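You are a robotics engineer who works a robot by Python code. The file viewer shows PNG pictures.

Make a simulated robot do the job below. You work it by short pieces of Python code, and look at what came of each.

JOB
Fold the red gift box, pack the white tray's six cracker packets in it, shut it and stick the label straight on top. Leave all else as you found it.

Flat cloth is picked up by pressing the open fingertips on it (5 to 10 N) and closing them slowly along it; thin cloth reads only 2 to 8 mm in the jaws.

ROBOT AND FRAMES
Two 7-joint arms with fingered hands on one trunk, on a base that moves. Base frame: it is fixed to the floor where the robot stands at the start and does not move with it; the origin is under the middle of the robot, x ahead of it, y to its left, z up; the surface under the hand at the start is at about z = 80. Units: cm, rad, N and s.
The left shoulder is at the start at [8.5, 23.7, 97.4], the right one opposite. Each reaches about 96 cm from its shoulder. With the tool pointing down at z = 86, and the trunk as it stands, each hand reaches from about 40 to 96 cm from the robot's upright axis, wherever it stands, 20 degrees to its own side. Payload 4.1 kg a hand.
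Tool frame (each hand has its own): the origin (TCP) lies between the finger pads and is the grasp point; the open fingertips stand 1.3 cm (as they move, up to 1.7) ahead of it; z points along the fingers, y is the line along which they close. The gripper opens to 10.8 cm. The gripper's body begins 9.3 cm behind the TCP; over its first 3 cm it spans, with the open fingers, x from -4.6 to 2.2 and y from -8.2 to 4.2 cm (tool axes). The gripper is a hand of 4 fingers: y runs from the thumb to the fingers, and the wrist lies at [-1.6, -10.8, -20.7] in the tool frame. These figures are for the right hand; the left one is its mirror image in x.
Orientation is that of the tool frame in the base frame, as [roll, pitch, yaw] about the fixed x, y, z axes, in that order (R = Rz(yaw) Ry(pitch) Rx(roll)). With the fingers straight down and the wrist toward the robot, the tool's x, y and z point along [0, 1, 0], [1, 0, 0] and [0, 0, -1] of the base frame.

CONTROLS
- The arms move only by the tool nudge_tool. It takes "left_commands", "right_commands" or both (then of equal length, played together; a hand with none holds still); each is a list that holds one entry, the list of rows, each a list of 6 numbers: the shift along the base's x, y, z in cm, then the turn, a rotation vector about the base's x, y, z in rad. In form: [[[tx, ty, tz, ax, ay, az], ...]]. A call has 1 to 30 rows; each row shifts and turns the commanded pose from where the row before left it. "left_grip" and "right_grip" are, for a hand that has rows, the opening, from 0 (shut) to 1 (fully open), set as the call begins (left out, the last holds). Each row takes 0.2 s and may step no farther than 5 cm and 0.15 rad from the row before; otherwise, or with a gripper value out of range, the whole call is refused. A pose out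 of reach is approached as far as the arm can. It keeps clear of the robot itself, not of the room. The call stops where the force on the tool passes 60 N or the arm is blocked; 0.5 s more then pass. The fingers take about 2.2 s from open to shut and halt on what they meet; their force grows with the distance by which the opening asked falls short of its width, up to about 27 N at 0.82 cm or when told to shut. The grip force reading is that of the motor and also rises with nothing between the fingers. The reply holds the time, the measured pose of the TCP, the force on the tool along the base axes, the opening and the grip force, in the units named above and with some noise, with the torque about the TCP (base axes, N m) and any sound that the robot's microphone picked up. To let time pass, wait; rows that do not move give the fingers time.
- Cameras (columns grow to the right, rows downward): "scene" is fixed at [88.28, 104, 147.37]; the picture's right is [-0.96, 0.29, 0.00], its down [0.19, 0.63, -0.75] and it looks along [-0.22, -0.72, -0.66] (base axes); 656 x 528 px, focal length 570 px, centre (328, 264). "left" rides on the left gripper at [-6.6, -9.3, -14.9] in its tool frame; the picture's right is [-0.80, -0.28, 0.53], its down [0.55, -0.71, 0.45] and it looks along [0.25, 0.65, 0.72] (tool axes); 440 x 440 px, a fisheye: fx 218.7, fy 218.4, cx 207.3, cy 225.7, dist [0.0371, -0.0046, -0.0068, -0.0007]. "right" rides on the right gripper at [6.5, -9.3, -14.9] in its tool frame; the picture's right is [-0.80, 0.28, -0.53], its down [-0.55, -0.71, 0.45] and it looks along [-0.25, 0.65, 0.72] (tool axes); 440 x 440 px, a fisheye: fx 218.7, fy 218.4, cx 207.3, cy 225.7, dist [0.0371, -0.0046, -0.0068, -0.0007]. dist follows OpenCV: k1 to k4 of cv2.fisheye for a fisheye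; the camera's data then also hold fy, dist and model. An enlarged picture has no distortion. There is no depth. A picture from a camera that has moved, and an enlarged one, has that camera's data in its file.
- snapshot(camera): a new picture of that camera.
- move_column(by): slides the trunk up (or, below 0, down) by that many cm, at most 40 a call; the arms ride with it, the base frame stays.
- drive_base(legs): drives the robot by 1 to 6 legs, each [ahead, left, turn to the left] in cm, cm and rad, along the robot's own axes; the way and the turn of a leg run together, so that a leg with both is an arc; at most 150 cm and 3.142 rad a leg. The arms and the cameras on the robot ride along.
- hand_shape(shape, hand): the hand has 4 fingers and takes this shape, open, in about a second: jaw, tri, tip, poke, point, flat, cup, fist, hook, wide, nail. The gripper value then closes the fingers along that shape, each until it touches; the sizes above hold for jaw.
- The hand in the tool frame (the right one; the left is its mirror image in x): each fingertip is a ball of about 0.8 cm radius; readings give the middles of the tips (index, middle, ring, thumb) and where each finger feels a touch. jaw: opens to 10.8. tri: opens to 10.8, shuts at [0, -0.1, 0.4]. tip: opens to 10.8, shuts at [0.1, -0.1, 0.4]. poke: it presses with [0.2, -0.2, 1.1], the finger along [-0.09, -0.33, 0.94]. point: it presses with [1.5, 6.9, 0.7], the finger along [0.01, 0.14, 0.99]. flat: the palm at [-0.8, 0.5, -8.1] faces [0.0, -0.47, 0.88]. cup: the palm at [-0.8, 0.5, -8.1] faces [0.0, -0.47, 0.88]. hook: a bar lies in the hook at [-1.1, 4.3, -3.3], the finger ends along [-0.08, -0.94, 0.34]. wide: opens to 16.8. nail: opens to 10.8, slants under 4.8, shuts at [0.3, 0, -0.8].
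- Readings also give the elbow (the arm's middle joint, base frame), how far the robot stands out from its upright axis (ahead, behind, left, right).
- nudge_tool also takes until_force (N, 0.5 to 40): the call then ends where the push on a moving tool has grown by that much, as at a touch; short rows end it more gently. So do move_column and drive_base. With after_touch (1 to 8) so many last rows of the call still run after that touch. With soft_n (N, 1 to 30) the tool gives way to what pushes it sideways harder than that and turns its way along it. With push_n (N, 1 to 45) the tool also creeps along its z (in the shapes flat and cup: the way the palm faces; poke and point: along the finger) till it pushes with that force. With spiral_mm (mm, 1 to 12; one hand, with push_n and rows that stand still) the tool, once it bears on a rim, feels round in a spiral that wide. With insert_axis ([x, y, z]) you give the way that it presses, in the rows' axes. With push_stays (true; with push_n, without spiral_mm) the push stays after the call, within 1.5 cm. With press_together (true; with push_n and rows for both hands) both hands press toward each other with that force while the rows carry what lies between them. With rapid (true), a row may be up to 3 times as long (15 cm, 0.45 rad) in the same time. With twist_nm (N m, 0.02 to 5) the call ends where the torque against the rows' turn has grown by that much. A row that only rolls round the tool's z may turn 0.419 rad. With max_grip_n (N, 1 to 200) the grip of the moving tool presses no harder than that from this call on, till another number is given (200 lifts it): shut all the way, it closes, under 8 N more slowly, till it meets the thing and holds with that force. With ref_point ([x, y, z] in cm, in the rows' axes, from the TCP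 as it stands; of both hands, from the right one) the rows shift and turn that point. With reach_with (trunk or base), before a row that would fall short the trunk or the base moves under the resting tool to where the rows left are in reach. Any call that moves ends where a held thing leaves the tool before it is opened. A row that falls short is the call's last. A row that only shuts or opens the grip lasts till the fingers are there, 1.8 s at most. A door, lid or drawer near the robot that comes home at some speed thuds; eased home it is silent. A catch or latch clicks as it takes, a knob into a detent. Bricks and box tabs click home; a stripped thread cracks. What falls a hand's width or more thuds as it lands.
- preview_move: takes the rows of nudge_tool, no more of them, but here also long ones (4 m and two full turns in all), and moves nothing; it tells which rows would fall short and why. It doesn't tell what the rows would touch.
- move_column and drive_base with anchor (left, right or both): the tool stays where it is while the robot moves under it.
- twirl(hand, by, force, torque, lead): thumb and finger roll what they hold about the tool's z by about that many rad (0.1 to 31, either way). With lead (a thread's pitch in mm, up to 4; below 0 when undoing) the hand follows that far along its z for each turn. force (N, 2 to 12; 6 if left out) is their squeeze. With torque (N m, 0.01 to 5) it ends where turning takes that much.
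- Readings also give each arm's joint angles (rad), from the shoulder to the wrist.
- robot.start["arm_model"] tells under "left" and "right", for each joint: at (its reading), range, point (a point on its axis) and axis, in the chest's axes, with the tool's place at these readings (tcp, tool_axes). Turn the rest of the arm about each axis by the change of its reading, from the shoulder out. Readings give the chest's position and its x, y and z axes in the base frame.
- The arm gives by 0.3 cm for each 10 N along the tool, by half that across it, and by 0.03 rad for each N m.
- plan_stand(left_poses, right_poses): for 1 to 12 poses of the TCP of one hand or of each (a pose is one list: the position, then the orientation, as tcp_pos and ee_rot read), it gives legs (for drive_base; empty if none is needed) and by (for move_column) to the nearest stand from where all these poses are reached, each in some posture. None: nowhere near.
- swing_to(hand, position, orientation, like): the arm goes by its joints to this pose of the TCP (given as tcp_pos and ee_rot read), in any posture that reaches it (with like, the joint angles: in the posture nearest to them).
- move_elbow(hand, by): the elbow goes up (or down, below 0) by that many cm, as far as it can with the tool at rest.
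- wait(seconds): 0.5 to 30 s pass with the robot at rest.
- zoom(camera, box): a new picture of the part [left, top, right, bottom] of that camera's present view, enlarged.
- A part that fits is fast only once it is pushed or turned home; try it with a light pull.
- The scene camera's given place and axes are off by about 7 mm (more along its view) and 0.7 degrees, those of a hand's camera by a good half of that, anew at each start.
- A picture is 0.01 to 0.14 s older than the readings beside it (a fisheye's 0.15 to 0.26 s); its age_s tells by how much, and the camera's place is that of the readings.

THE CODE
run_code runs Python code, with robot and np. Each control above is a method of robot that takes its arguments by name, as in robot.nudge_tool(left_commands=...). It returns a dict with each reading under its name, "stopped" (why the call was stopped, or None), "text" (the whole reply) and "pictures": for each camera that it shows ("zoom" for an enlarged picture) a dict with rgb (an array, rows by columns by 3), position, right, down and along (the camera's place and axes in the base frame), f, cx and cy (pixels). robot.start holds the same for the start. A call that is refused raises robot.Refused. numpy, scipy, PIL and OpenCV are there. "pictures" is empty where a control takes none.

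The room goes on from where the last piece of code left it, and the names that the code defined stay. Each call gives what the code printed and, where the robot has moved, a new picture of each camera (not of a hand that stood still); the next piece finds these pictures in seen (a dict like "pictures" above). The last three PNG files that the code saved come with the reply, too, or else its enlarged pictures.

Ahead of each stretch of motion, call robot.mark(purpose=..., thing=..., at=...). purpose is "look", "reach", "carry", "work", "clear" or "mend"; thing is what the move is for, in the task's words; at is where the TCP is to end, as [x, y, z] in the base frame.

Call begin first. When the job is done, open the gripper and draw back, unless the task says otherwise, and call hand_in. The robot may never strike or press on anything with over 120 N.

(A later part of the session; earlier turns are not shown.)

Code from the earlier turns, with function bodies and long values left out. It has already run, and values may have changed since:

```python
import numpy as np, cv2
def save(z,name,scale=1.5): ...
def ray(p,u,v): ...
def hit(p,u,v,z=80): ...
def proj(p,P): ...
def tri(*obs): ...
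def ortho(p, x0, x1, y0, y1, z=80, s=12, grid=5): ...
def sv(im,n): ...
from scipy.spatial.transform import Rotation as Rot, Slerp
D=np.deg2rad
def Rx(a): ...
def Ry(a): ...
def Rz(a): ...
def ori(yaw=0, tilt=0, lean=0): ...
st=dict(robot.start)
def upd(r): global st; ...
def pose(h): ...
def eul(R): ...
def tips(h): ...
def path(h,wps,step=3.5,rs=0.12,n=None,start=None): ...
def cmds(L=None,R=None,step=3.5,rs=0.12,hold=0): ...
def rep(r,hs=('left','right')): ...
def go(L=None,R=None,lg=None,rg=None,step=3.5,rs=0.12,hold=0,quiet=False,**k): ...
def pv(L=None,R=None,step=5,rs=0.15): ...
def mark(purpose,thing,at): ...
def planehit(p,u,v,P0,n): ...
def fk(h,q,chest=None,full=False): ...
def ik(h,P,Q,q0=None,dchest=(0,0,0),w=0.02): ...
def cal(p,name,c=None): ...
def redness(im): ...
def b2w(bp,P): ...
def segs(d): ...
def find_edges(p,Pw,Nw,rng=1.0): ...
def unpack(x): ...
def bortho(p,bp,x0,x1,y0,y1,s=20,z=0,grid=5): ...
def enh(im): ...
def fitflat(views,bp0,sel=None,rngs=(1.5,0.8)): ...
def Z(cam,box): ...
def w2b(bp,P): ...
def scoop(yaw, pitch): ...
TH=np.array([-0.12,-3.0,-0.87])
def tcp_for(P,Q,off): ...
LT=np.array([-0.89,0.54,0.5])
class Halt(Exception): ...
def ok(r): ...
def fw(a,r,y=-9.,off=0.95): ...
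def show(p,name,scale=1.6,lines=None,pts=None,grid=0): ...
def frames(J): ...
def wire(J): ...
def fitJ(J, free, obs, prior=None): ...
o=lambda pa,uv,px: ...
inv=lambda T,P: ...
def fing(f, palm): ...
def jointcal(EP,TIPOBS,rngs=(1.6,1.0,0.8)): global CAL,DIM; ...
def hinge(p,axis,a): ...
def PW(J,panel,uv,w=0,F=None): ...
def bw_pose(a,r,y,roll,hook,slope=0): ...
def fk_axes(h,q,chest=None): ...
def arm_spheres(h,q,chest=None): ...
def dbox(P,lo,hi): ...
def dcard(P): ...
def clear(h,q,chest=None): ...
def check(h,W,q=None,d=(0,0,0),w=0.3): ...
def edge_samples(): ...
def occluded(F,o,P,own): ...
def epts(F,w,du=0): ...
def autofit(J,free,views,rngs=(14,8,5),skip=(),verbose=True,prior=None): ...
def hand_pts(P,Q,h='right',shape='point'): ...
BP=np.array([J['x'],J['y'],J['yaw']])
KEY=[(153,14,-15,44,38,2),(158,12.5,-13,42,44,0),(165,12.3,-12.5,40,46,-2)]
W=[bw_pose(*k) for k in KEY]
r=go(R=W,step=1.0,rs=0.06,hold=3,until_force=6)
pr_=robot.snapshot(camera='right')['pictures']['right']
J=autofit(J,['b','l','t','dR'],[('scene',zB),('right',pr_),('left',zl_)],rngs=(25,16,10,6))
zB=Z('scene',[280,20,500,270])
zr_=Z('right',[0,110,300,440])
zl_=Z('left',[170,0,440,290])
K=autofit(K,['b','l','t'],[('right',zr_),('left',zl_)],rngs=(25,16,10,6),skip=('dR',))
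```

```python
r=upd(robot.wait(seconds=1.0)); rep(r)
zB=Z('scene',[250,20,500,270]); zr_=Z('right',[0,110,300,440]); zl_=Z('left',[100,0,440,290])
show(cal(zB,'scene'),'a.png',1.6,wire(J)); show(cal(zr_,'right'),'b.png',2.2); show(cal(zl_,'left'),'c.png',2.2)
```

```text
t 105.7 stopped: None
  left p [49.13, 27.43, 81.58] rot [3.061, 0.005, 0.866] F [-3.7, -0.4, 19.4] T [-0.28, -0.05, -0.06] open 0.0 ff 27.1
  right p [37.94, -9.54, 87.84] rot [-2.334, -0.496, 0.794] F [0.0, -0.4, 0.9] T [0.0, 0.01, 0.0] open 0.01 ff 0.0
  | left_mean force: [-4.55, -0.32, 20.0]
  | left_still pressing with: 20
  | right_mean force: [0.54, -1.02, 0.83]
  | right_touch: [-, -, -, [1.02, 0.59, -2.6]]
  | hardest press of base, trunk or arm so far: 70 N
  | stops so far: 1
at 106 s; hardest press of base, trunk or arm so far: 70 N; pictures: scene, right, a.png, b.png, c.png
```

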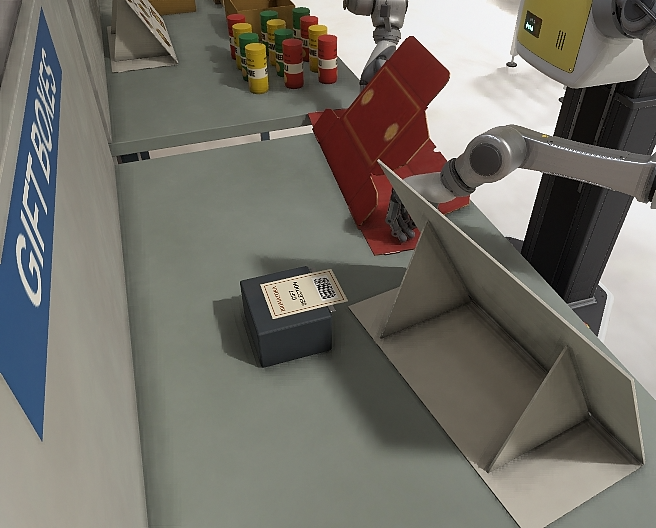

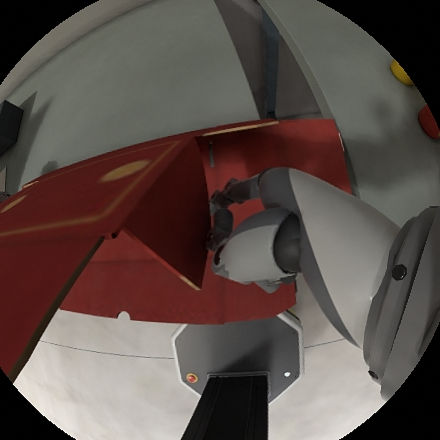

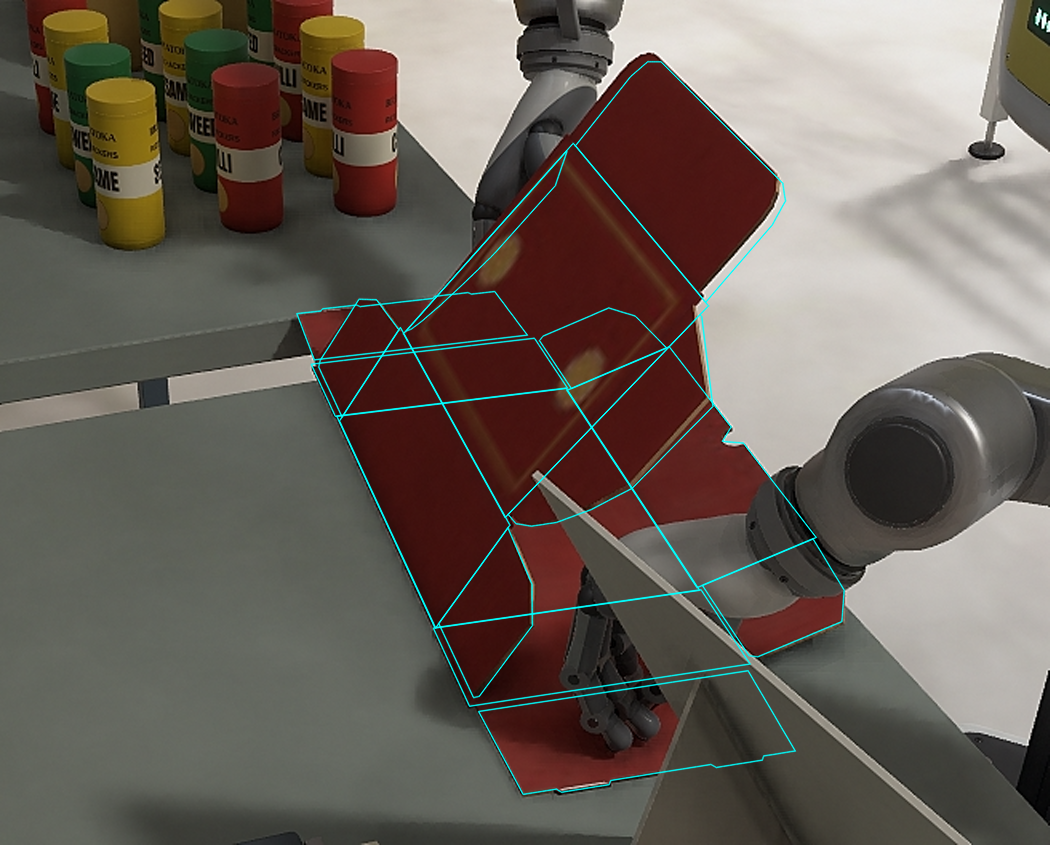

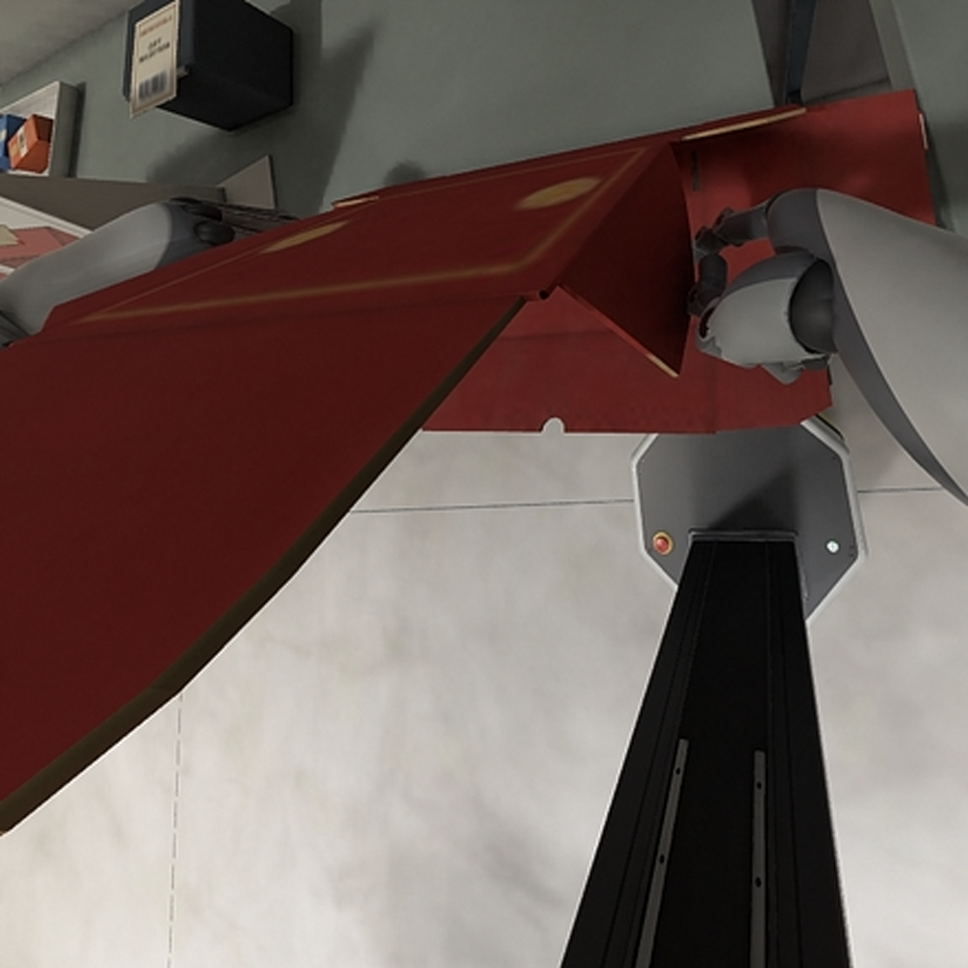

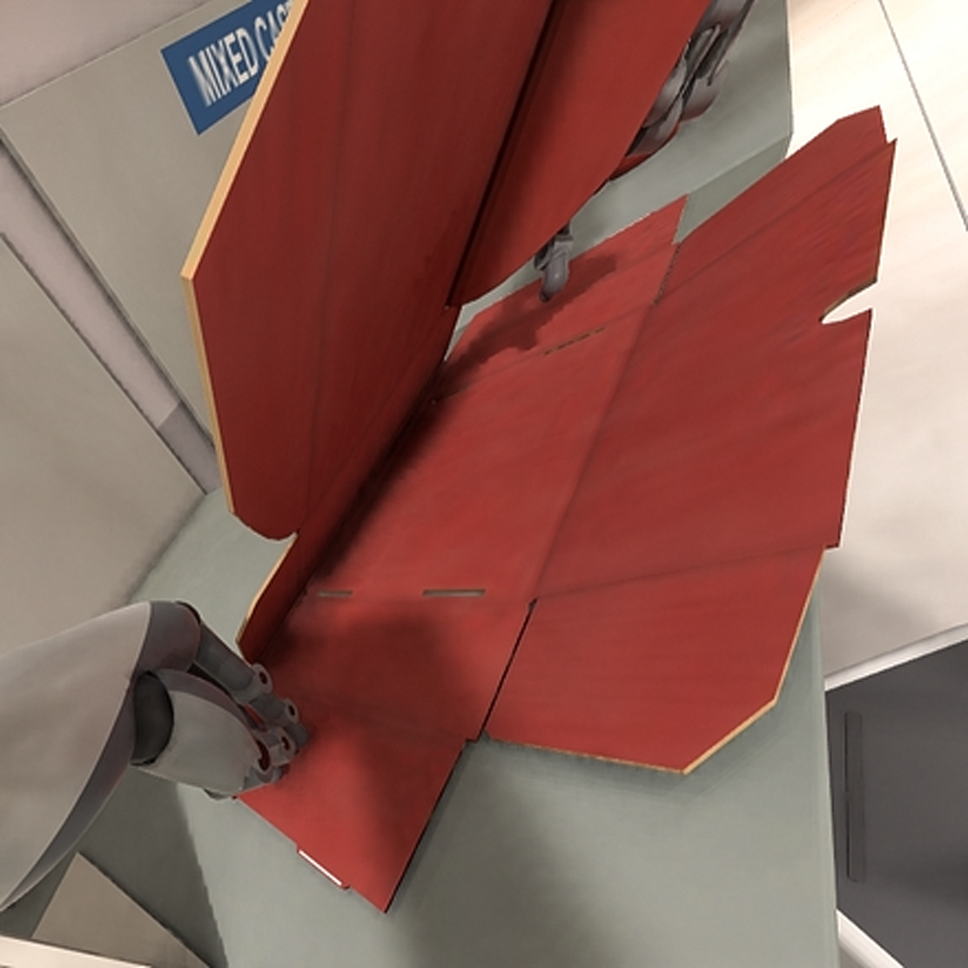

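```python
pr,Qr=pose('right'); H=b2w(BP,[8.4,0,0])[0]; ax=Rz(BP[2])@np.array([0,-1.,0]); yb=Rz(BP[2])@np.array([0,1.,0])
tp=pr+Qr@np.array([1.0,0.6,-2.6]); print(w2b(BP,tp))
def arc(a,dy,Q): return (H+Rot.from_rotvec(ax*D(a)).apply(tp-H)+yb*dy-Q@np.array([1.0,0.6,-2.6]),Q)
Qe=bw_pose(135,15,-17,46,18,7)[1]
W=[arc(-12,-1,Qr),arc(-25,-3,Qr),arc(-38,-6,Qe),arc(-45,-10,Qe)]
check('right',W); r=pv(R=W); assert 'every row' in r['text']
mark('mend','back wall and lid of the red gift box',W[-1][0])
r=ok(go(R=W,step=1.2,rs=0.06,hold=3)); print(clear('right',st['right_joint angles']))
J.update(b=78,l=2,dR=45,t=0)
zB=Z('scene',[230,0,500,270]); zl_=Z('left',[100,0,440,290]); pr_=robot.snapshot(camera='right')['pictures']['right']
J=autofit(J,['x','y','yaw','b','l','t','dR'],[('scene',zB),('right',pr_),('left',zl_)],rngs=(25,16,10,6))
show(cal(zB,'scene'),'a.png',1.6,wire(J)); show(cal(pr_,'right'),'b.png',2.2,wire(J)); show(cal(zl_,'left'),'c.png',2.2,wire(J))
```

```text
[[ -7.53 -13.31   9.22]]
[ 40.15 -10.66  90.95] err 0.0 [ 1.38  1.26 -1.56  2.15 -1.66  0.72 -1.21] elb [ 28. -54. 121.] wr [ 37. -24. 110.] {'tubes': 17.7, 'table': 12.3, 'card': 55.9}
[ 43.16 -12.83  93.71] err 0.0 [ 1.39  1.31 -1.52  2.06 -1.48  0.75 -1.42] elb [ 27. -55. 122.] wr [ 40. -27. 112.] {'tubes': 18.4, 'table': 15.1, 'card': 58.1}
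[ 46.85 -15.25  96.56] err 0.0 [ 0.85  1.37 -1.13  1.96 -0.98  0.52 -1.96] elb [ 20. -60. 113.] wr [ 42. -35. 107.] {'tubes': 6.1, 'table': 13.6, 'card': 61.6}
[ 48.76 -19.36  97.27] err 0.0 [ 0.78  1.4  -1.05  1.87 -0.85  0.62 -2.12] elb [ 18. -60. 113.] wr [ 44. -40. 108.] {'tubes': 5.2, 'table': 14.4, 'card': 65.7}
every row is in reach
right fingertips at the last pose, as now bent (base frame): [[54.6, -19.1, 93.6], [48.8, -25.6, 98.4], [47.5, -26.6, 97.7], [52.5, -21.9, 96.3]]
t 110.6 stopped: None
  right p [48.77, -19.48, 97.21] rot [-1.867, -0.748, 0.406] F [-1.0, 0.3, -0.8] T [-0.03, 0.01, 0.0] open 0.01 ff 0.1
  | left_mean force: [-4.4, 0.29, 19.92]
  | left_still pressing with: 20
  | right_mean force: [0.13, 0.04, 0.01]
  | right joints allow a turn about the tool's z of: [6.109, -0.873]
  | hardest press of base, trunk or arm so far: 70 N
  | stops so far: 1
{'tubes': 5.2, 'table': 14.6, 'card': 66.0}
x=47.85(0.0) y=1.92(0.0) yaw=-3.16(0.0) b=68.54(0.3) l=17.99(0.5) t=-25.51(1.1) dR=13.55(1.0) n [77, 83, 97] med 0.52
at 111 s; hardest press of base, trunk or arm so far: 70 N; pictures: scene, right, a.png, b.png, c.png
```

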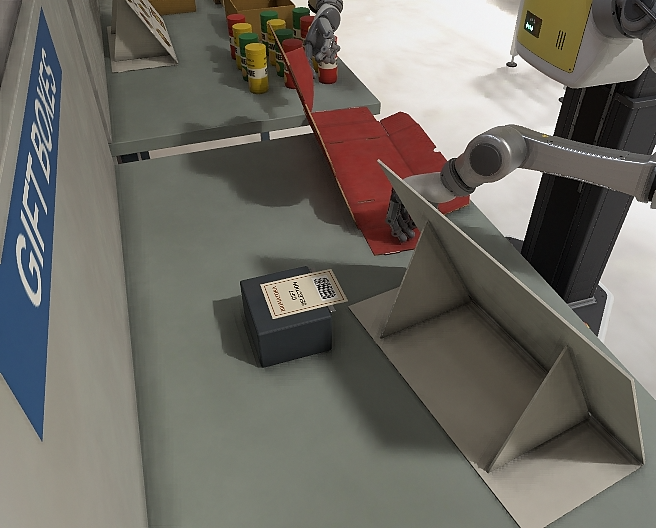

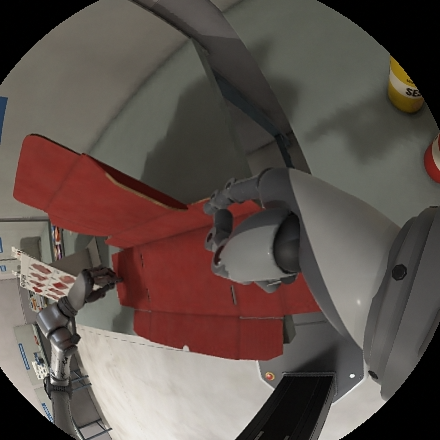

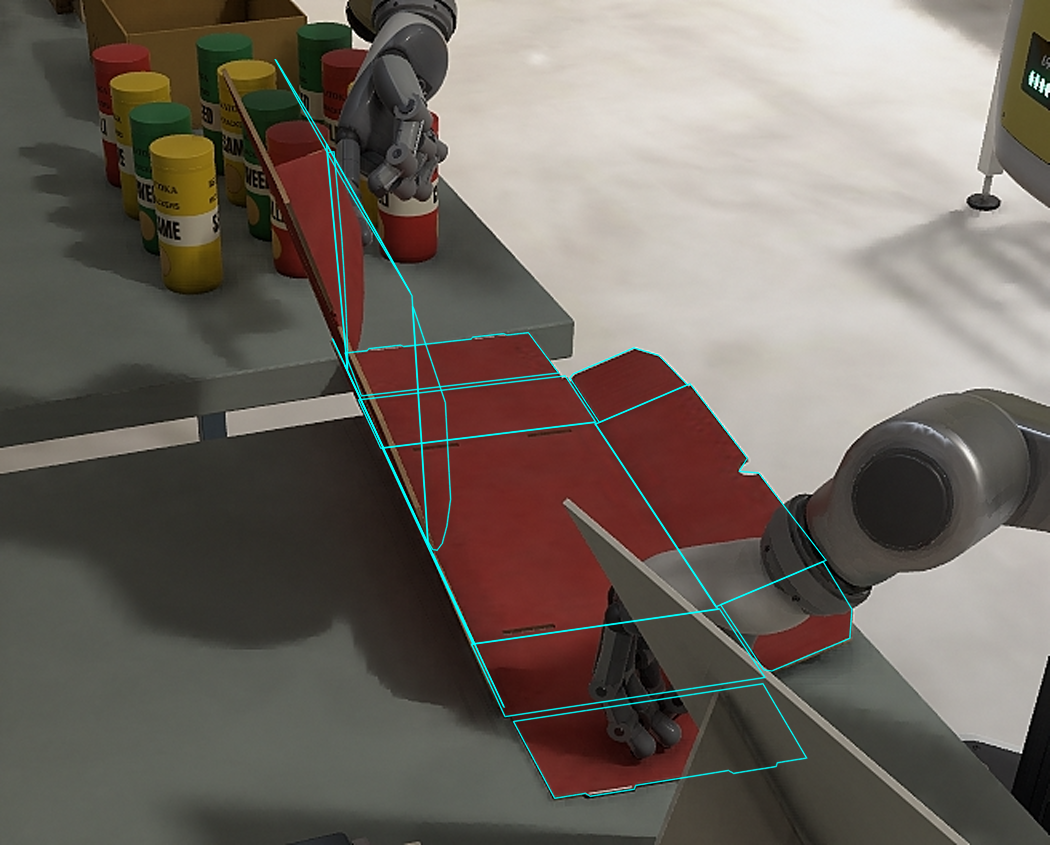

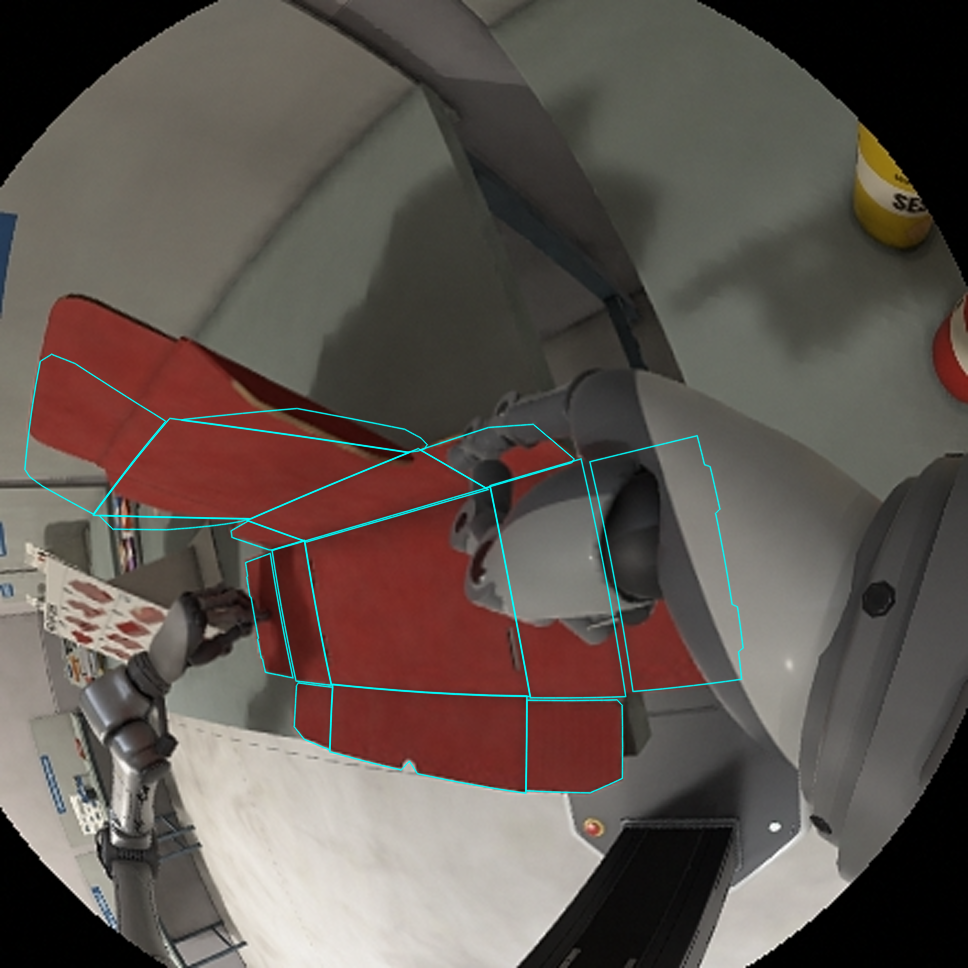

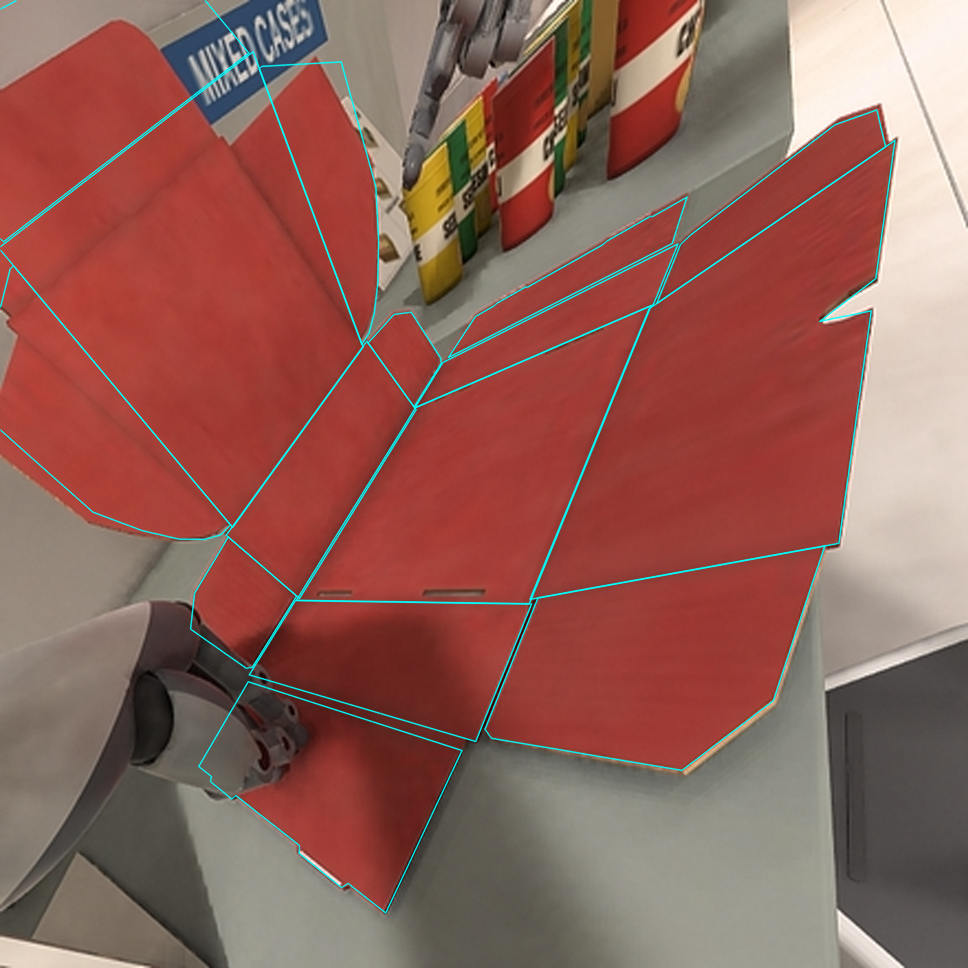

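```python
obs=[(pr_,'right',2.2,'l',(32.85,-12.05),(183,340)),(pr_,'right',2.2,'dR',(29.7,-18.94),(232,382)),(zl_,'left',2.2,'l',(32.85,-12.05),(221,137)),(zl_,'left',2.2,'dR',(29.7,-18.94),(315,61)),(zl_,'left',2.2,'l',(32.85,12.05),(8,322)),(zl_,'left',2.2,'b',(16.45,12.3),(230,528)),(zl_,'left',2.2,'b',(16.45,-12.3),(366,343)),(zB,'scene',1.6,'dR',(29.7,-18.94),(328,150))]
J.update(l=0,t=0,dR=40); J=fitJ(J,['b','l','dR'],obs)
J=autofit(J,['b','l','t','dR','f'],[('scene',zB),('right',pr_),('left',zl_)],rngs=(6,4))
show(cal(zB,'scene'),'a.png',1.6,wire(J)); show(cal(zl_,'left'),'c.png',2.2,wire(J))
```

```text
{'b': 70.98, 'l': -1.08, 'dR': 42.0}
res [ 0.3 14.8  2.   0.9  1.4  0.9  1.2  1.2]
b=69.67(0.6) l=0.61(1.0) t=1.39(1.3) dR=44.58(0.9) f=17.61(0.4) n [67, 116, 103] med 0.47
at 111 s; hardest press of base, trunk or arm so far: 70 N; pictures: a.png, c.png
```

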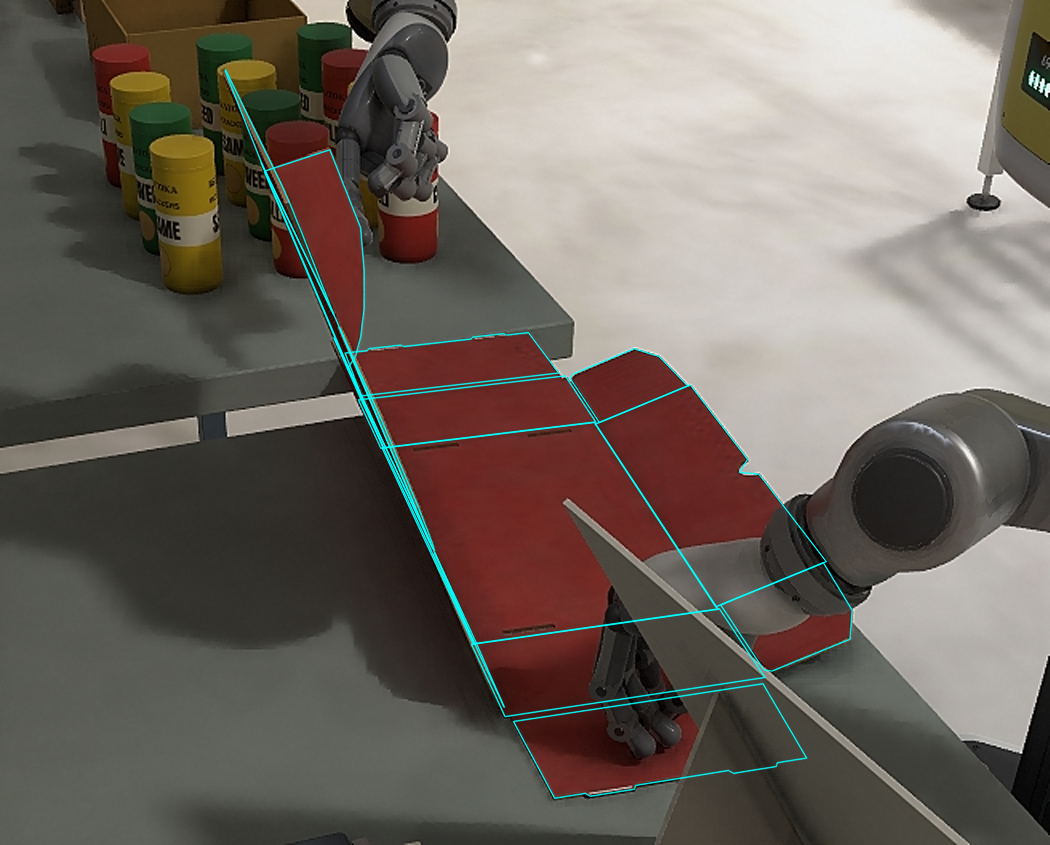

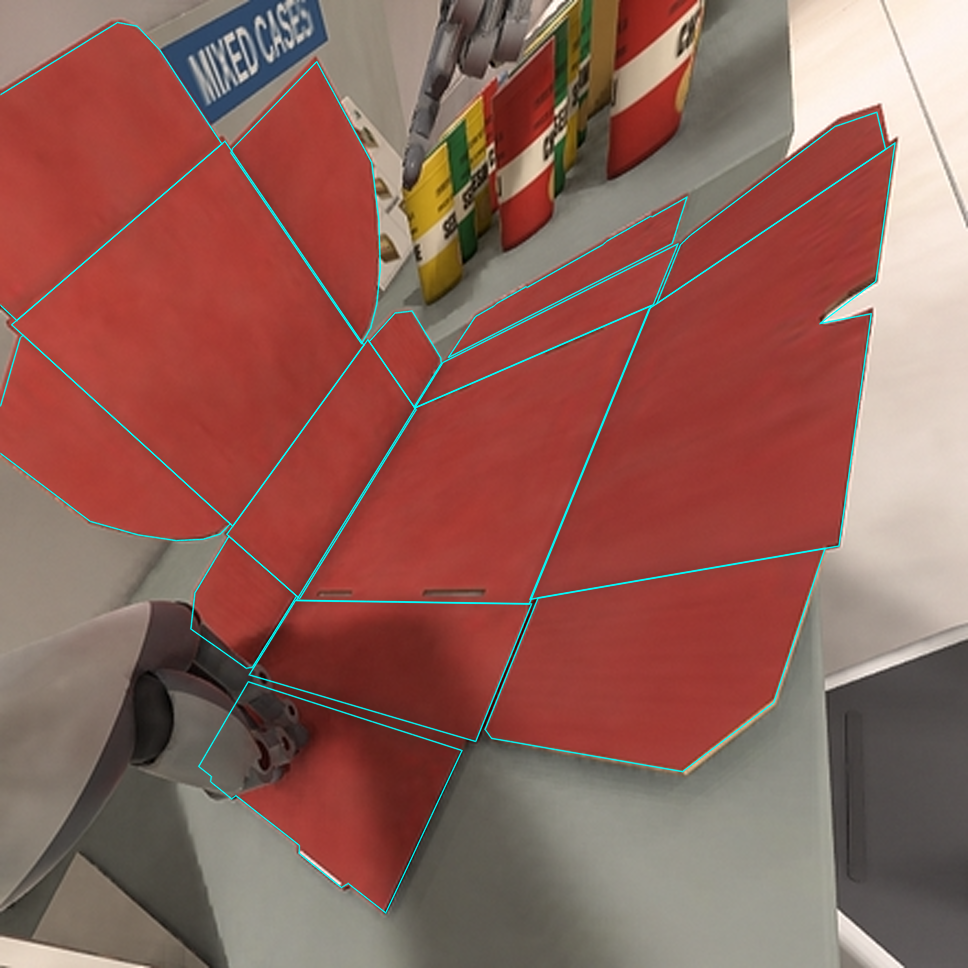

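```python
BP=np.array([J['x'],J['y'],J['yaw']])
def fw(a,r,y=-4.,off=0.95):
    a=D(a); return b2w(BP,[-8.4-r*np.cos(a)-off*np.sin(a),y,-0.15+r*np.sin(a)-off*np.cos(a)])[0]
pl,Ql=pose('left'); pr,Qr=pose('right')
QL=ori(-35,0); PL=tcp_for(b2w(BP,[3.0,6.8,0.8])[0],QL,LT); QR=ori(3,24)
E=tcp_for(fw(14,9.8),QR,TH); print(E,fw(14,9.8),fw(15,7.0))
WL=[(pl+[0,-0.5,3.0],Ql),(PL+[0,2,2.8],QL),(PL+[0,0,1.3],QL)]
WR=[([44,-14,96],ori(-25,-15,15)),(E+[2,-3,8],ori(0,15)),(E+[0,0,2.5],QR),(E,QR)]
q=check('right',WR+[(tcp_for(fw(a,6.6),QR,TH),QR) for a in (45,90,130,165)]); check('left',WL)
r=pv(L=WL,R=WR); assert 'every row' in r['text']
mark('reach','front wall of the red gift box',E)
r=ok(upd(robot.hand_shape(shape='nail',hand='right')))
r=ok(go(L=WL,R=WR,rg=0.40,step=2.2,rs=0.12)); print(clear('right',st['right_joint angles']),st['right_joint angles'])
r=ok(upd(robot.nudge_tool(left_commands=[[[0]*6]*5],push_n=30,push_stays=True))); rep(r); print(w2b(BP,tips('left')[0]),w2b(BP,tips('right')[[0,3]]))
J=autofit(J,['x','y','yaw','f','b'],[('scene',Z('scene',[230,0,500,270])),('left',robot.snapshot(camera='left')['pictures']['left'])],rngs=(6,4))
```

```text
[32.6  -0.79 82.02] [29.51 -1.07 81.6 ] [32.24 -1.22 81.04]
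[ 44. -14.  96.] err 0.0 [ 1.45  1.12 -1.25  2.18 -1.88  1.4  -1.18] elb [ 32. -51. 122.] wr [ 36. -18. 118.] {'tubes': 23.1, 'table': 21.3, 'card': 52.9}
[34.6  -3.79 90.02] err 0.0 [ 1.64  0.42 -1.57  2.45 -2.37  1.96 -0.82] elb [ 42. -26. 120.] wr [ 19.  -5. 107.] {'tubes': 27.5, 'table': 16.4, 'card': 45.9}
[32.6  -0.79 84.52] err 0.0 [ 1.82  0.01 -1.92  2.34 -2.4   1.96 -0.38] elb [ 39. -10. 121.] wr [14. -3. 99.] {'tubes': 36.8, 'table': 10.6, 'card': 42.9}
[32.6  -0.79 82.02] err 0.0 [ 1.78 -0.02 -1.98  2.29 -2.44  1.96 -0.36] elb [ 39.  -9. 119.] wr [14. -3. 97.] {'tubes': 36.2, 'table': 8.2, 'card': 42.2}
[36.99 -1.03 84.57] err 0.0 [ 1.87  0.11 -1.97  2.29 -2.46  1.82 -0.44] elb [ 39. -12. 124.] wr [19. -4. 99.] {'tubes': 36.7, 'table': 10.4, 'card': 41.6}
[41.37 -1.27 87.18] err 0.0 [ 1.94  0.23 -1.97  2.26 -2.46  1.67 -0.53] elb [ 39. -16. 128.] wr [ 23.  -4. 102.] {'tubes': 37.4, 'table': 12.9, 'card': 41.2}
[45.83 -1.52 86.24] err 0.0 [ 1.94  0.29 -2.03  2.17 -2.52  1.54 -0.59] elb [ 40. -18. 129.] wr [ 28.  -4. 101.] {'tubes': 36.8, 'table': 12.0, 'card': 38.9}
[48.44 -1.66 83.2 ] err 0.0 [ 1.88  0.28 -2.08  2.08 -2.59  1.49 -0.61] elb [ 41. -18. 126.] wr [30. -4. 98.] {'tubes': 35.6, 'table': 8.9, 'card': 37.0}
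[49.13 26.92 84.58] err 0.0 [ 0.41  1.29 -0.65  2.25  1.03 -0.83  0.32] elb [ 14.  57. 105.] wr [ 41.  36. 104.] {'tubes': 69.8, 'table': 11.1, 'card': 8.1}
[51.29 11.59 84.4 ] err 0.0 [ 0.67  0.87 -0.85  2.23  0.72 -1.27  0.68] elb [26. 47. 97.] wr [ 43.  19. 105.] {'tubes': 54.1, 'table': 10.5, 'card': 14.9}
[51.29  9.59 82.9 ] err 0.0 [ 0.67  0.81 -0.89  2.2   0.66 -1.27  0.7 ] elb [26. 46. 96.] wr [ 43.  17. 104.] {'tubes': 52.0, 'table': 8.9, 'card': 14.2}
every row is in reach
left fingertips at the last pose, as now bent (base frame): [[51.5, 8.5, 81.3], [51.6, 11.0, 82.0], [53.3, 11.7, 81.9], [51.5, 9.2, 82.0]]
right fingertips at the last pose, as now bent (base frame): [[38.7, 0.9, 84.8], [29.6, -2.0, 87.4], [29.1, -3.8, 87.8], [34.6, 0.3, 86.2]]
t 116.8 stopped: None
  left p [51.59, 9.77, 82.07] rot [-3.13, -0.007, 0.967] F [0.4, 0.6, 0.4] T [0.0, 0.01, -0.01] open 0.0 ff 27.1
  right p [32.78, -0.88, 82.09] rot [2.733, -0.004, 1.625] F [-0.1, -0.5, -0.4] T [-0.04, 0.04, 0.01] open 4.31 ff 0.0
  | left joints allow a turn about the tool's z of: [3.84, -1.047]
  | right joints allow a turn about the tool's z of: [1.745, -0.698]
  | hardest press of base, trunk or arm so far: 70 N
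  | stops so far: 1
{'tubes': 36.8, 'table': 8.5, 'card': 42.4} [1.798, -0.033, -1.988, 2.313, -2.426, 1.951, -0.319]
t 118.4 stopped: None
  left p [51.62, 9.64, 81.64] rot [3.131, -0.006, 0.968] F [-0.9, 2.6, 31.5] T [-0.37, -0.18, 0.02] open 0.0 ff 26.8
  right p [32.56, -0.9, 82.1] rot [2.73, -0.001, 1.62] F [-0.5, -0.6, 0.6] T [0.03, 0.02, -0.05] open 4.31 ff 0.0
  | left_mean force: [-0.07, 2.01, 21.36]
  | left_still pressing with: 30
  | right_mean force: [-0.06, 0.14, -0.01]
  | left joints allow a turn about the tool's z of: [3.84, -1.047]
  | hardest press of base, trunk or arm so far: 70 N
  | stops so far: 1
[[3.5  6.65 0.8 ]] [[-12.81  -3.22   3.74]
 [-18.19  -4.13   1.49]]
x=47.95(0.0) y=2.01(0.1) yaw=-3.08(0.1) f=19.45(0.7) b=69.62(0.4) n [62, 43] med 0.40
at 118 s; hardest press of base, trunk or arm so far: 70 N; pictures: scene, right, left, 184_zoom.png
```

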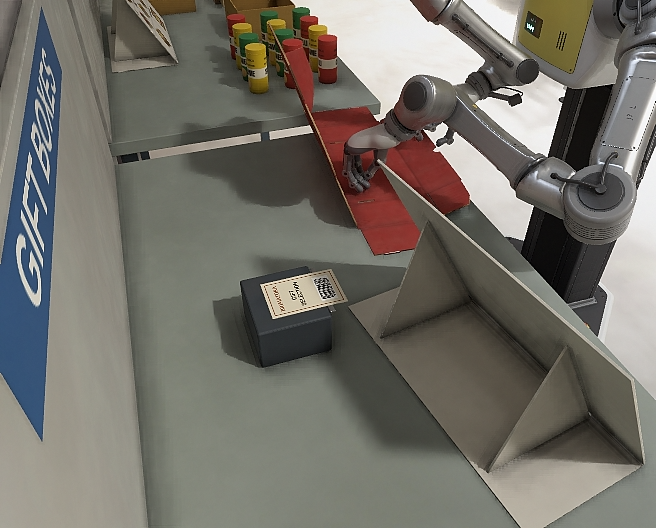

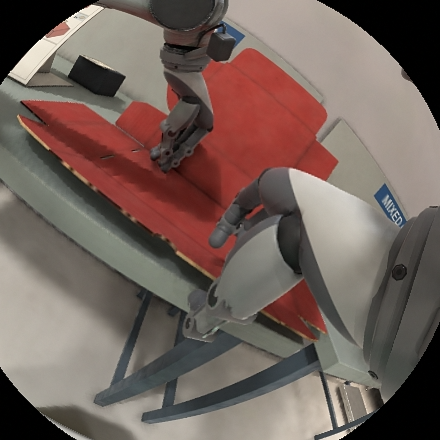

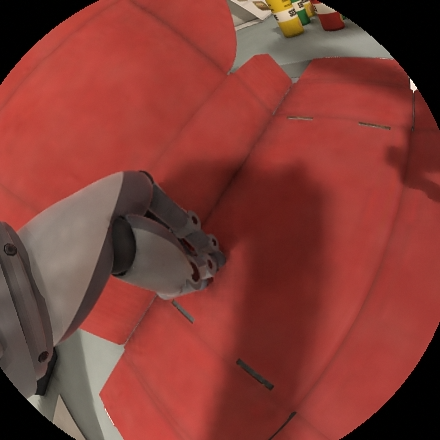

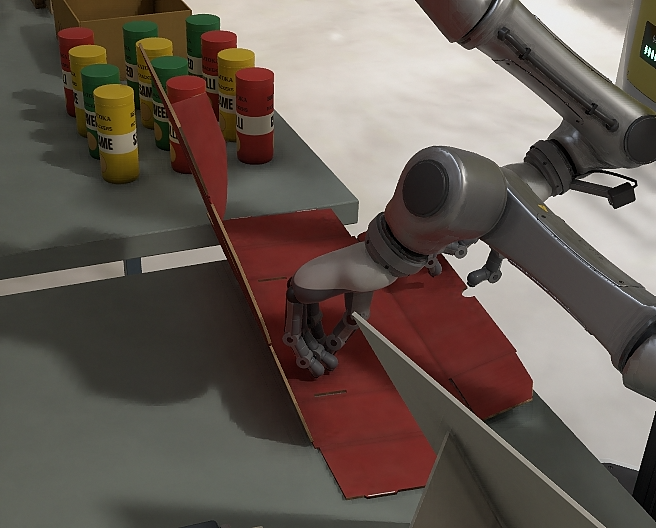

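```python
BP=np.array([J['x'],J['y'],J['yaw']])
W=[(tcp_for(fw(15.5,7.1,y=-5),QR,TH),QR)]+[(tcp_for(fw(a,7.1-0.5*min(1,max(0,a-25)/45),y=-5),QR,TH),QR) for a in range(22,95,8)]
mark('work','front wall of the red gift box',W[-1][0])
r=ok(go(R=W,step=1.0,hold=2))
J['f']=94
zB=Z('scene',[280,60,500,270]); pl_=robot.snapshot(camera='left')['pictures']['left']; pr_=robot.snapshot(camera='right')['pictures']['right']
J=autofit(J,['x','y','yaw','f','pitch','z'],[('scene',zB),('left',pl_),('right',pr_)],rngs=(10,6,4),skip=('l','t','dL','dR'))
show(cal(zB,'scene'),'a.png',1.6,wire(J))
```

```text
t 121.9 stopped: None
  right p [41.97, -2.21, 87.29] rot [2.723, 0.0, 1.622] F [-2.1, -0.8, 0.5] T [0.0, 0.03, 0.01] open 4.17 ff 0.0
  | left_mean force: [0.23, 0.84, 29.82]
  | left_still pressing with: 30
  | right_mean force: [-4.02, -0.4, -1.01]
  | right_touch: [-, -, -, [-0.71, -2.23, 0.03]]
  | right joints allow a turn about the tool's z of: [5.411, -0.524]
  | hardest press of base, trunk or arm so far: 70 N
  | stops so far: 1
x=47.93(0.0) y=1.87(0.1) yaw=-3.03(0.1) f=96.22(0.3) pitch=0.04(0.2) z=80.23(0.0) n [38, 58, 83] med 0.63
at 122 s; hardest press of base, trunk or arm so far: 70 N; pictures: scene, right, a.png
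```

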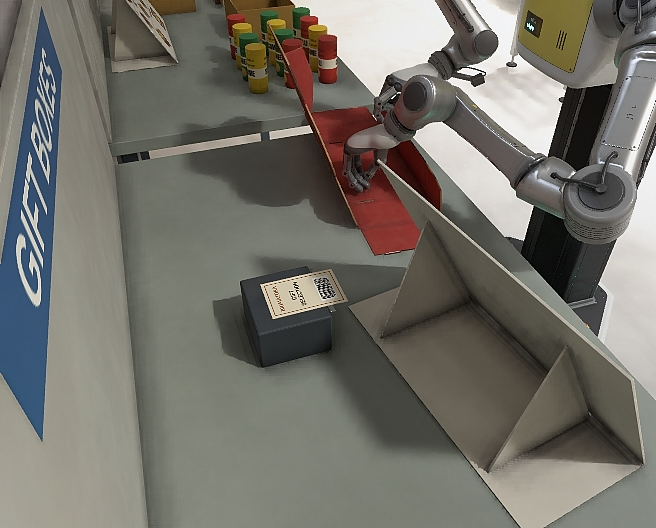

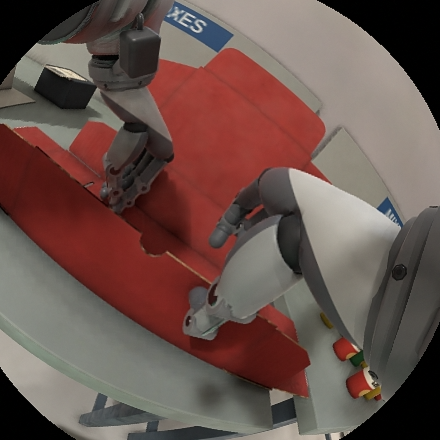

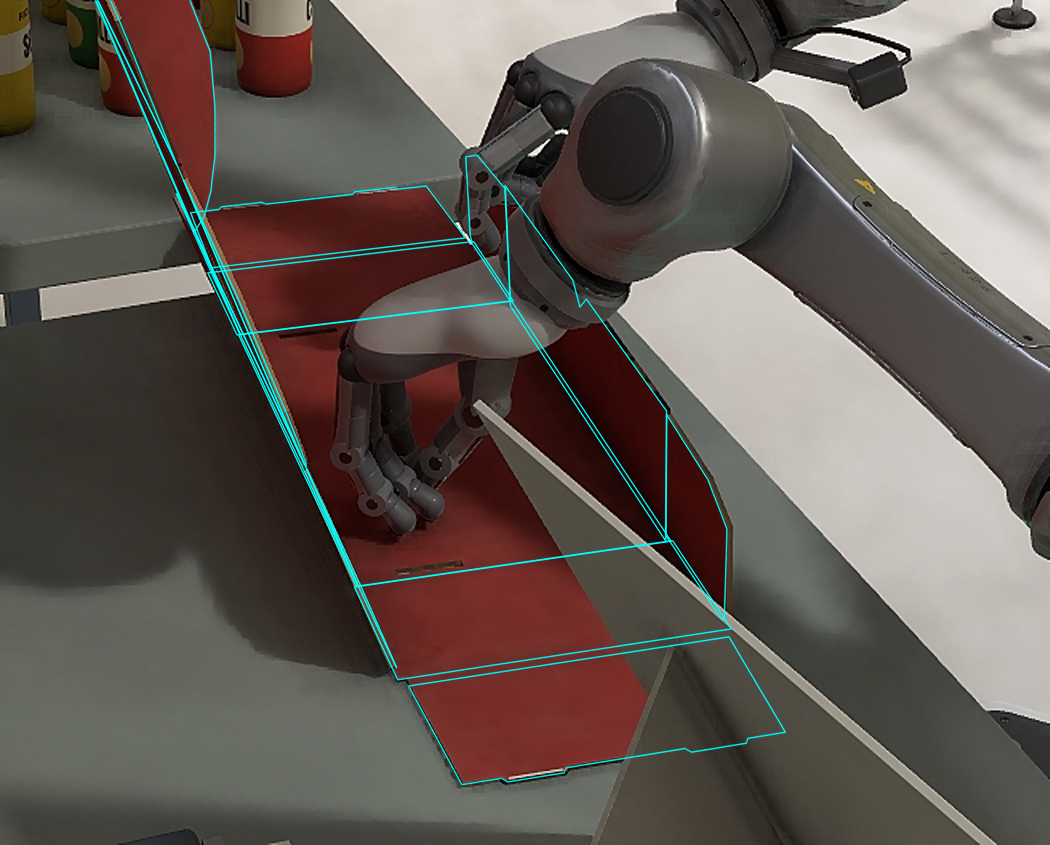

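```python
W=[(tcp_for(fw(a,6.5,y=-5),QR,TH),QR) for a in list(range(102,160,8))+[162]]
mark('work','front wall of the red gift box',W[-1][0])
r=go(R=W,step=1.1,hold=2,until_force=10); ok(r)
J['f']=163
zB=Z('scene',[280,60,500,270]); pl_=robot.snapshot(camera='left')['pictures']['left']; pr_=robot.snapshot(camera='right')['pictures']['right']
show(cal(pl_,'left'),'a.png',2,wire(J))
W=[(tcp_for(fw(a,6.5,y=-5),QR,TH),QR) for a in range(152,68,-10)]
mark('clear','front wall of the red gift box',W[-1][0])
r=ok(go(R=W,step=1.4,hold=3))
J.update(f=82,pitch=0,z=80.25)
zB=Z('scene',[280,60,500,270]); pl_=robot.snapshot(camera='left')['pictures']['left']; pr_=robot.snapshot(camera='right')['pictures']['right']
J=autofit(J,['x','y','yaw','f'],[('scene',zB),('left',pl_),('right',pr_)],rngs=(14,8,4),skip=('l','t','dL','dR'))
show(cal(zB,'scene'),'b.png',1.6,wire(J))
```

```text
t 125.0 stopped: stopped in row 7 (right hand): the force on the tool changed by as much as was asked; the commanded pose now lies on the row's line, as far along as the tool got
  right p [46.53, -2.53, 85.73] rot [2.731, 0.001, 1.621] F [-7.2, 0.7, 5.0] T [0.0, 0.17, -0.06] open 4.3 ff 0.0
  | left_still pressing with: 30
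  | right_touch: [-, -, -, [-0.61, -2.52, -0.02]]
  | right joints allow a turn about the tool's z of: [5.585, -0.349]
  | hardest press of base, trunk or arm so far: 70 N
  | stops so far: 1
  | stopped in row 7 (right hand): the force on the tool changed by as much as was asked; the commanded pose now lies on the row's line, as far along as the tool got
Traceback (most recent call last):
  File "code61", line 3, in <module>
    r=go(R=W,step=1.1,hold=2,until_force=10); ok(r)
                                              ~~^^^
  File "code29", line 3, in ok
    if r['stopped']: raise Halt(r['stopped'])
                     ^^^^^^^^^^^^^^^^^^^^^^^^
Halt: stopped in row 7 (right hand): the force on the tool changed by as much as was asked; the commanded pose now lies on the row's line, as far along as the tool got
at 125 s; hardest press of base, trunk or arm so far: 70 N; pictures: scene, right
```

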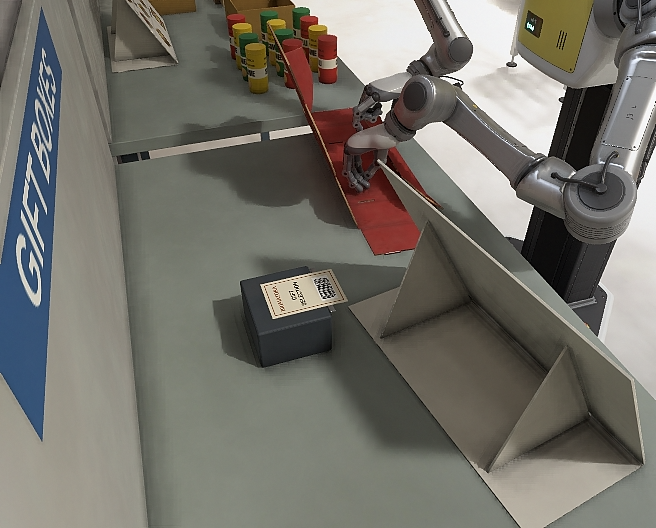

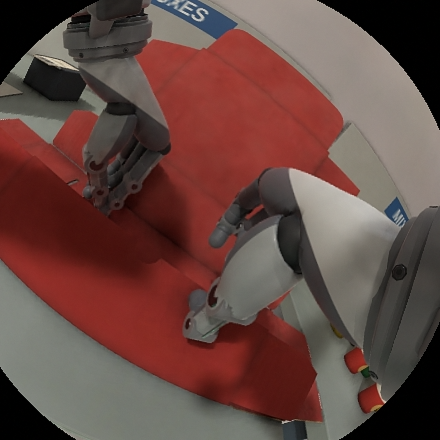

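```python
J['f']=138
pl_=robot.snapshot(camera='left')['pictures']['left']; pr_=robot.snapshot(camera='right')['pictures']['right']
J=autofit(J,['f'],[('left',pl_),('right',pr_)],rngs=(8,4),skip=('l','t','dL','dR')); show(cal(pl_,'left'),'a.png',2,wire(J))
W=[(tcp_for(fw(a,6.5,y=-5),QR,TH),QR) for a in range(126,60,-9)]
mark('clear','front wall of the red gift box',W[-1][0])
r=ok(go(R=W,step=1.4,hold=3))
J.update(f=69,pitch=0,z=80.25)
zB=Z('scene',[280,60,500,270]); pl_=robot.snapshot(camera='left')['pictures']['left']; pr_=robot.snapshot(camera='right')['pictures']['right']
J=autofit(J,['x','y','yaw','f'],[('scene',zB),('left',pl_),('right',pr_)],rngs=(14,8,4),skip=('l','t','dL','dR'))
show(cal(zB,'scene'),'b.png',1.6,wire(J))
```

```text
f=128.05(2.3) n [60, 63] med 0.50
t 128.2 stopped: None
  right p [38.73, -2.01, 85.63] rot [2.713, 0.003, 1.629] F [-0.1, 0.0, 0.5] T [0.01, 0.0, 0.02] open 4.33 ff 0.1
  | left_mean force: [0.24, 0.86, 29.78]
  | left_still pressing with: 30
  | right_mean force: [0.01, -0.08, 0.01]
  | right joints allow a turn about the tool's z of: [5.411, -0.524]
  | hardest press of base, trunk or arm so far: 70 N
  | stops so far: 1
x=48.08(0.0) y=1.97(0.0) yaw=-2.94(0.1) f=68.16(0.4) n [47, 32, 84] med 0.49
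at 128 s; hardest press of base, trunk or arm so far: 70 N; pictures: scene, right, a.png, b.png
```

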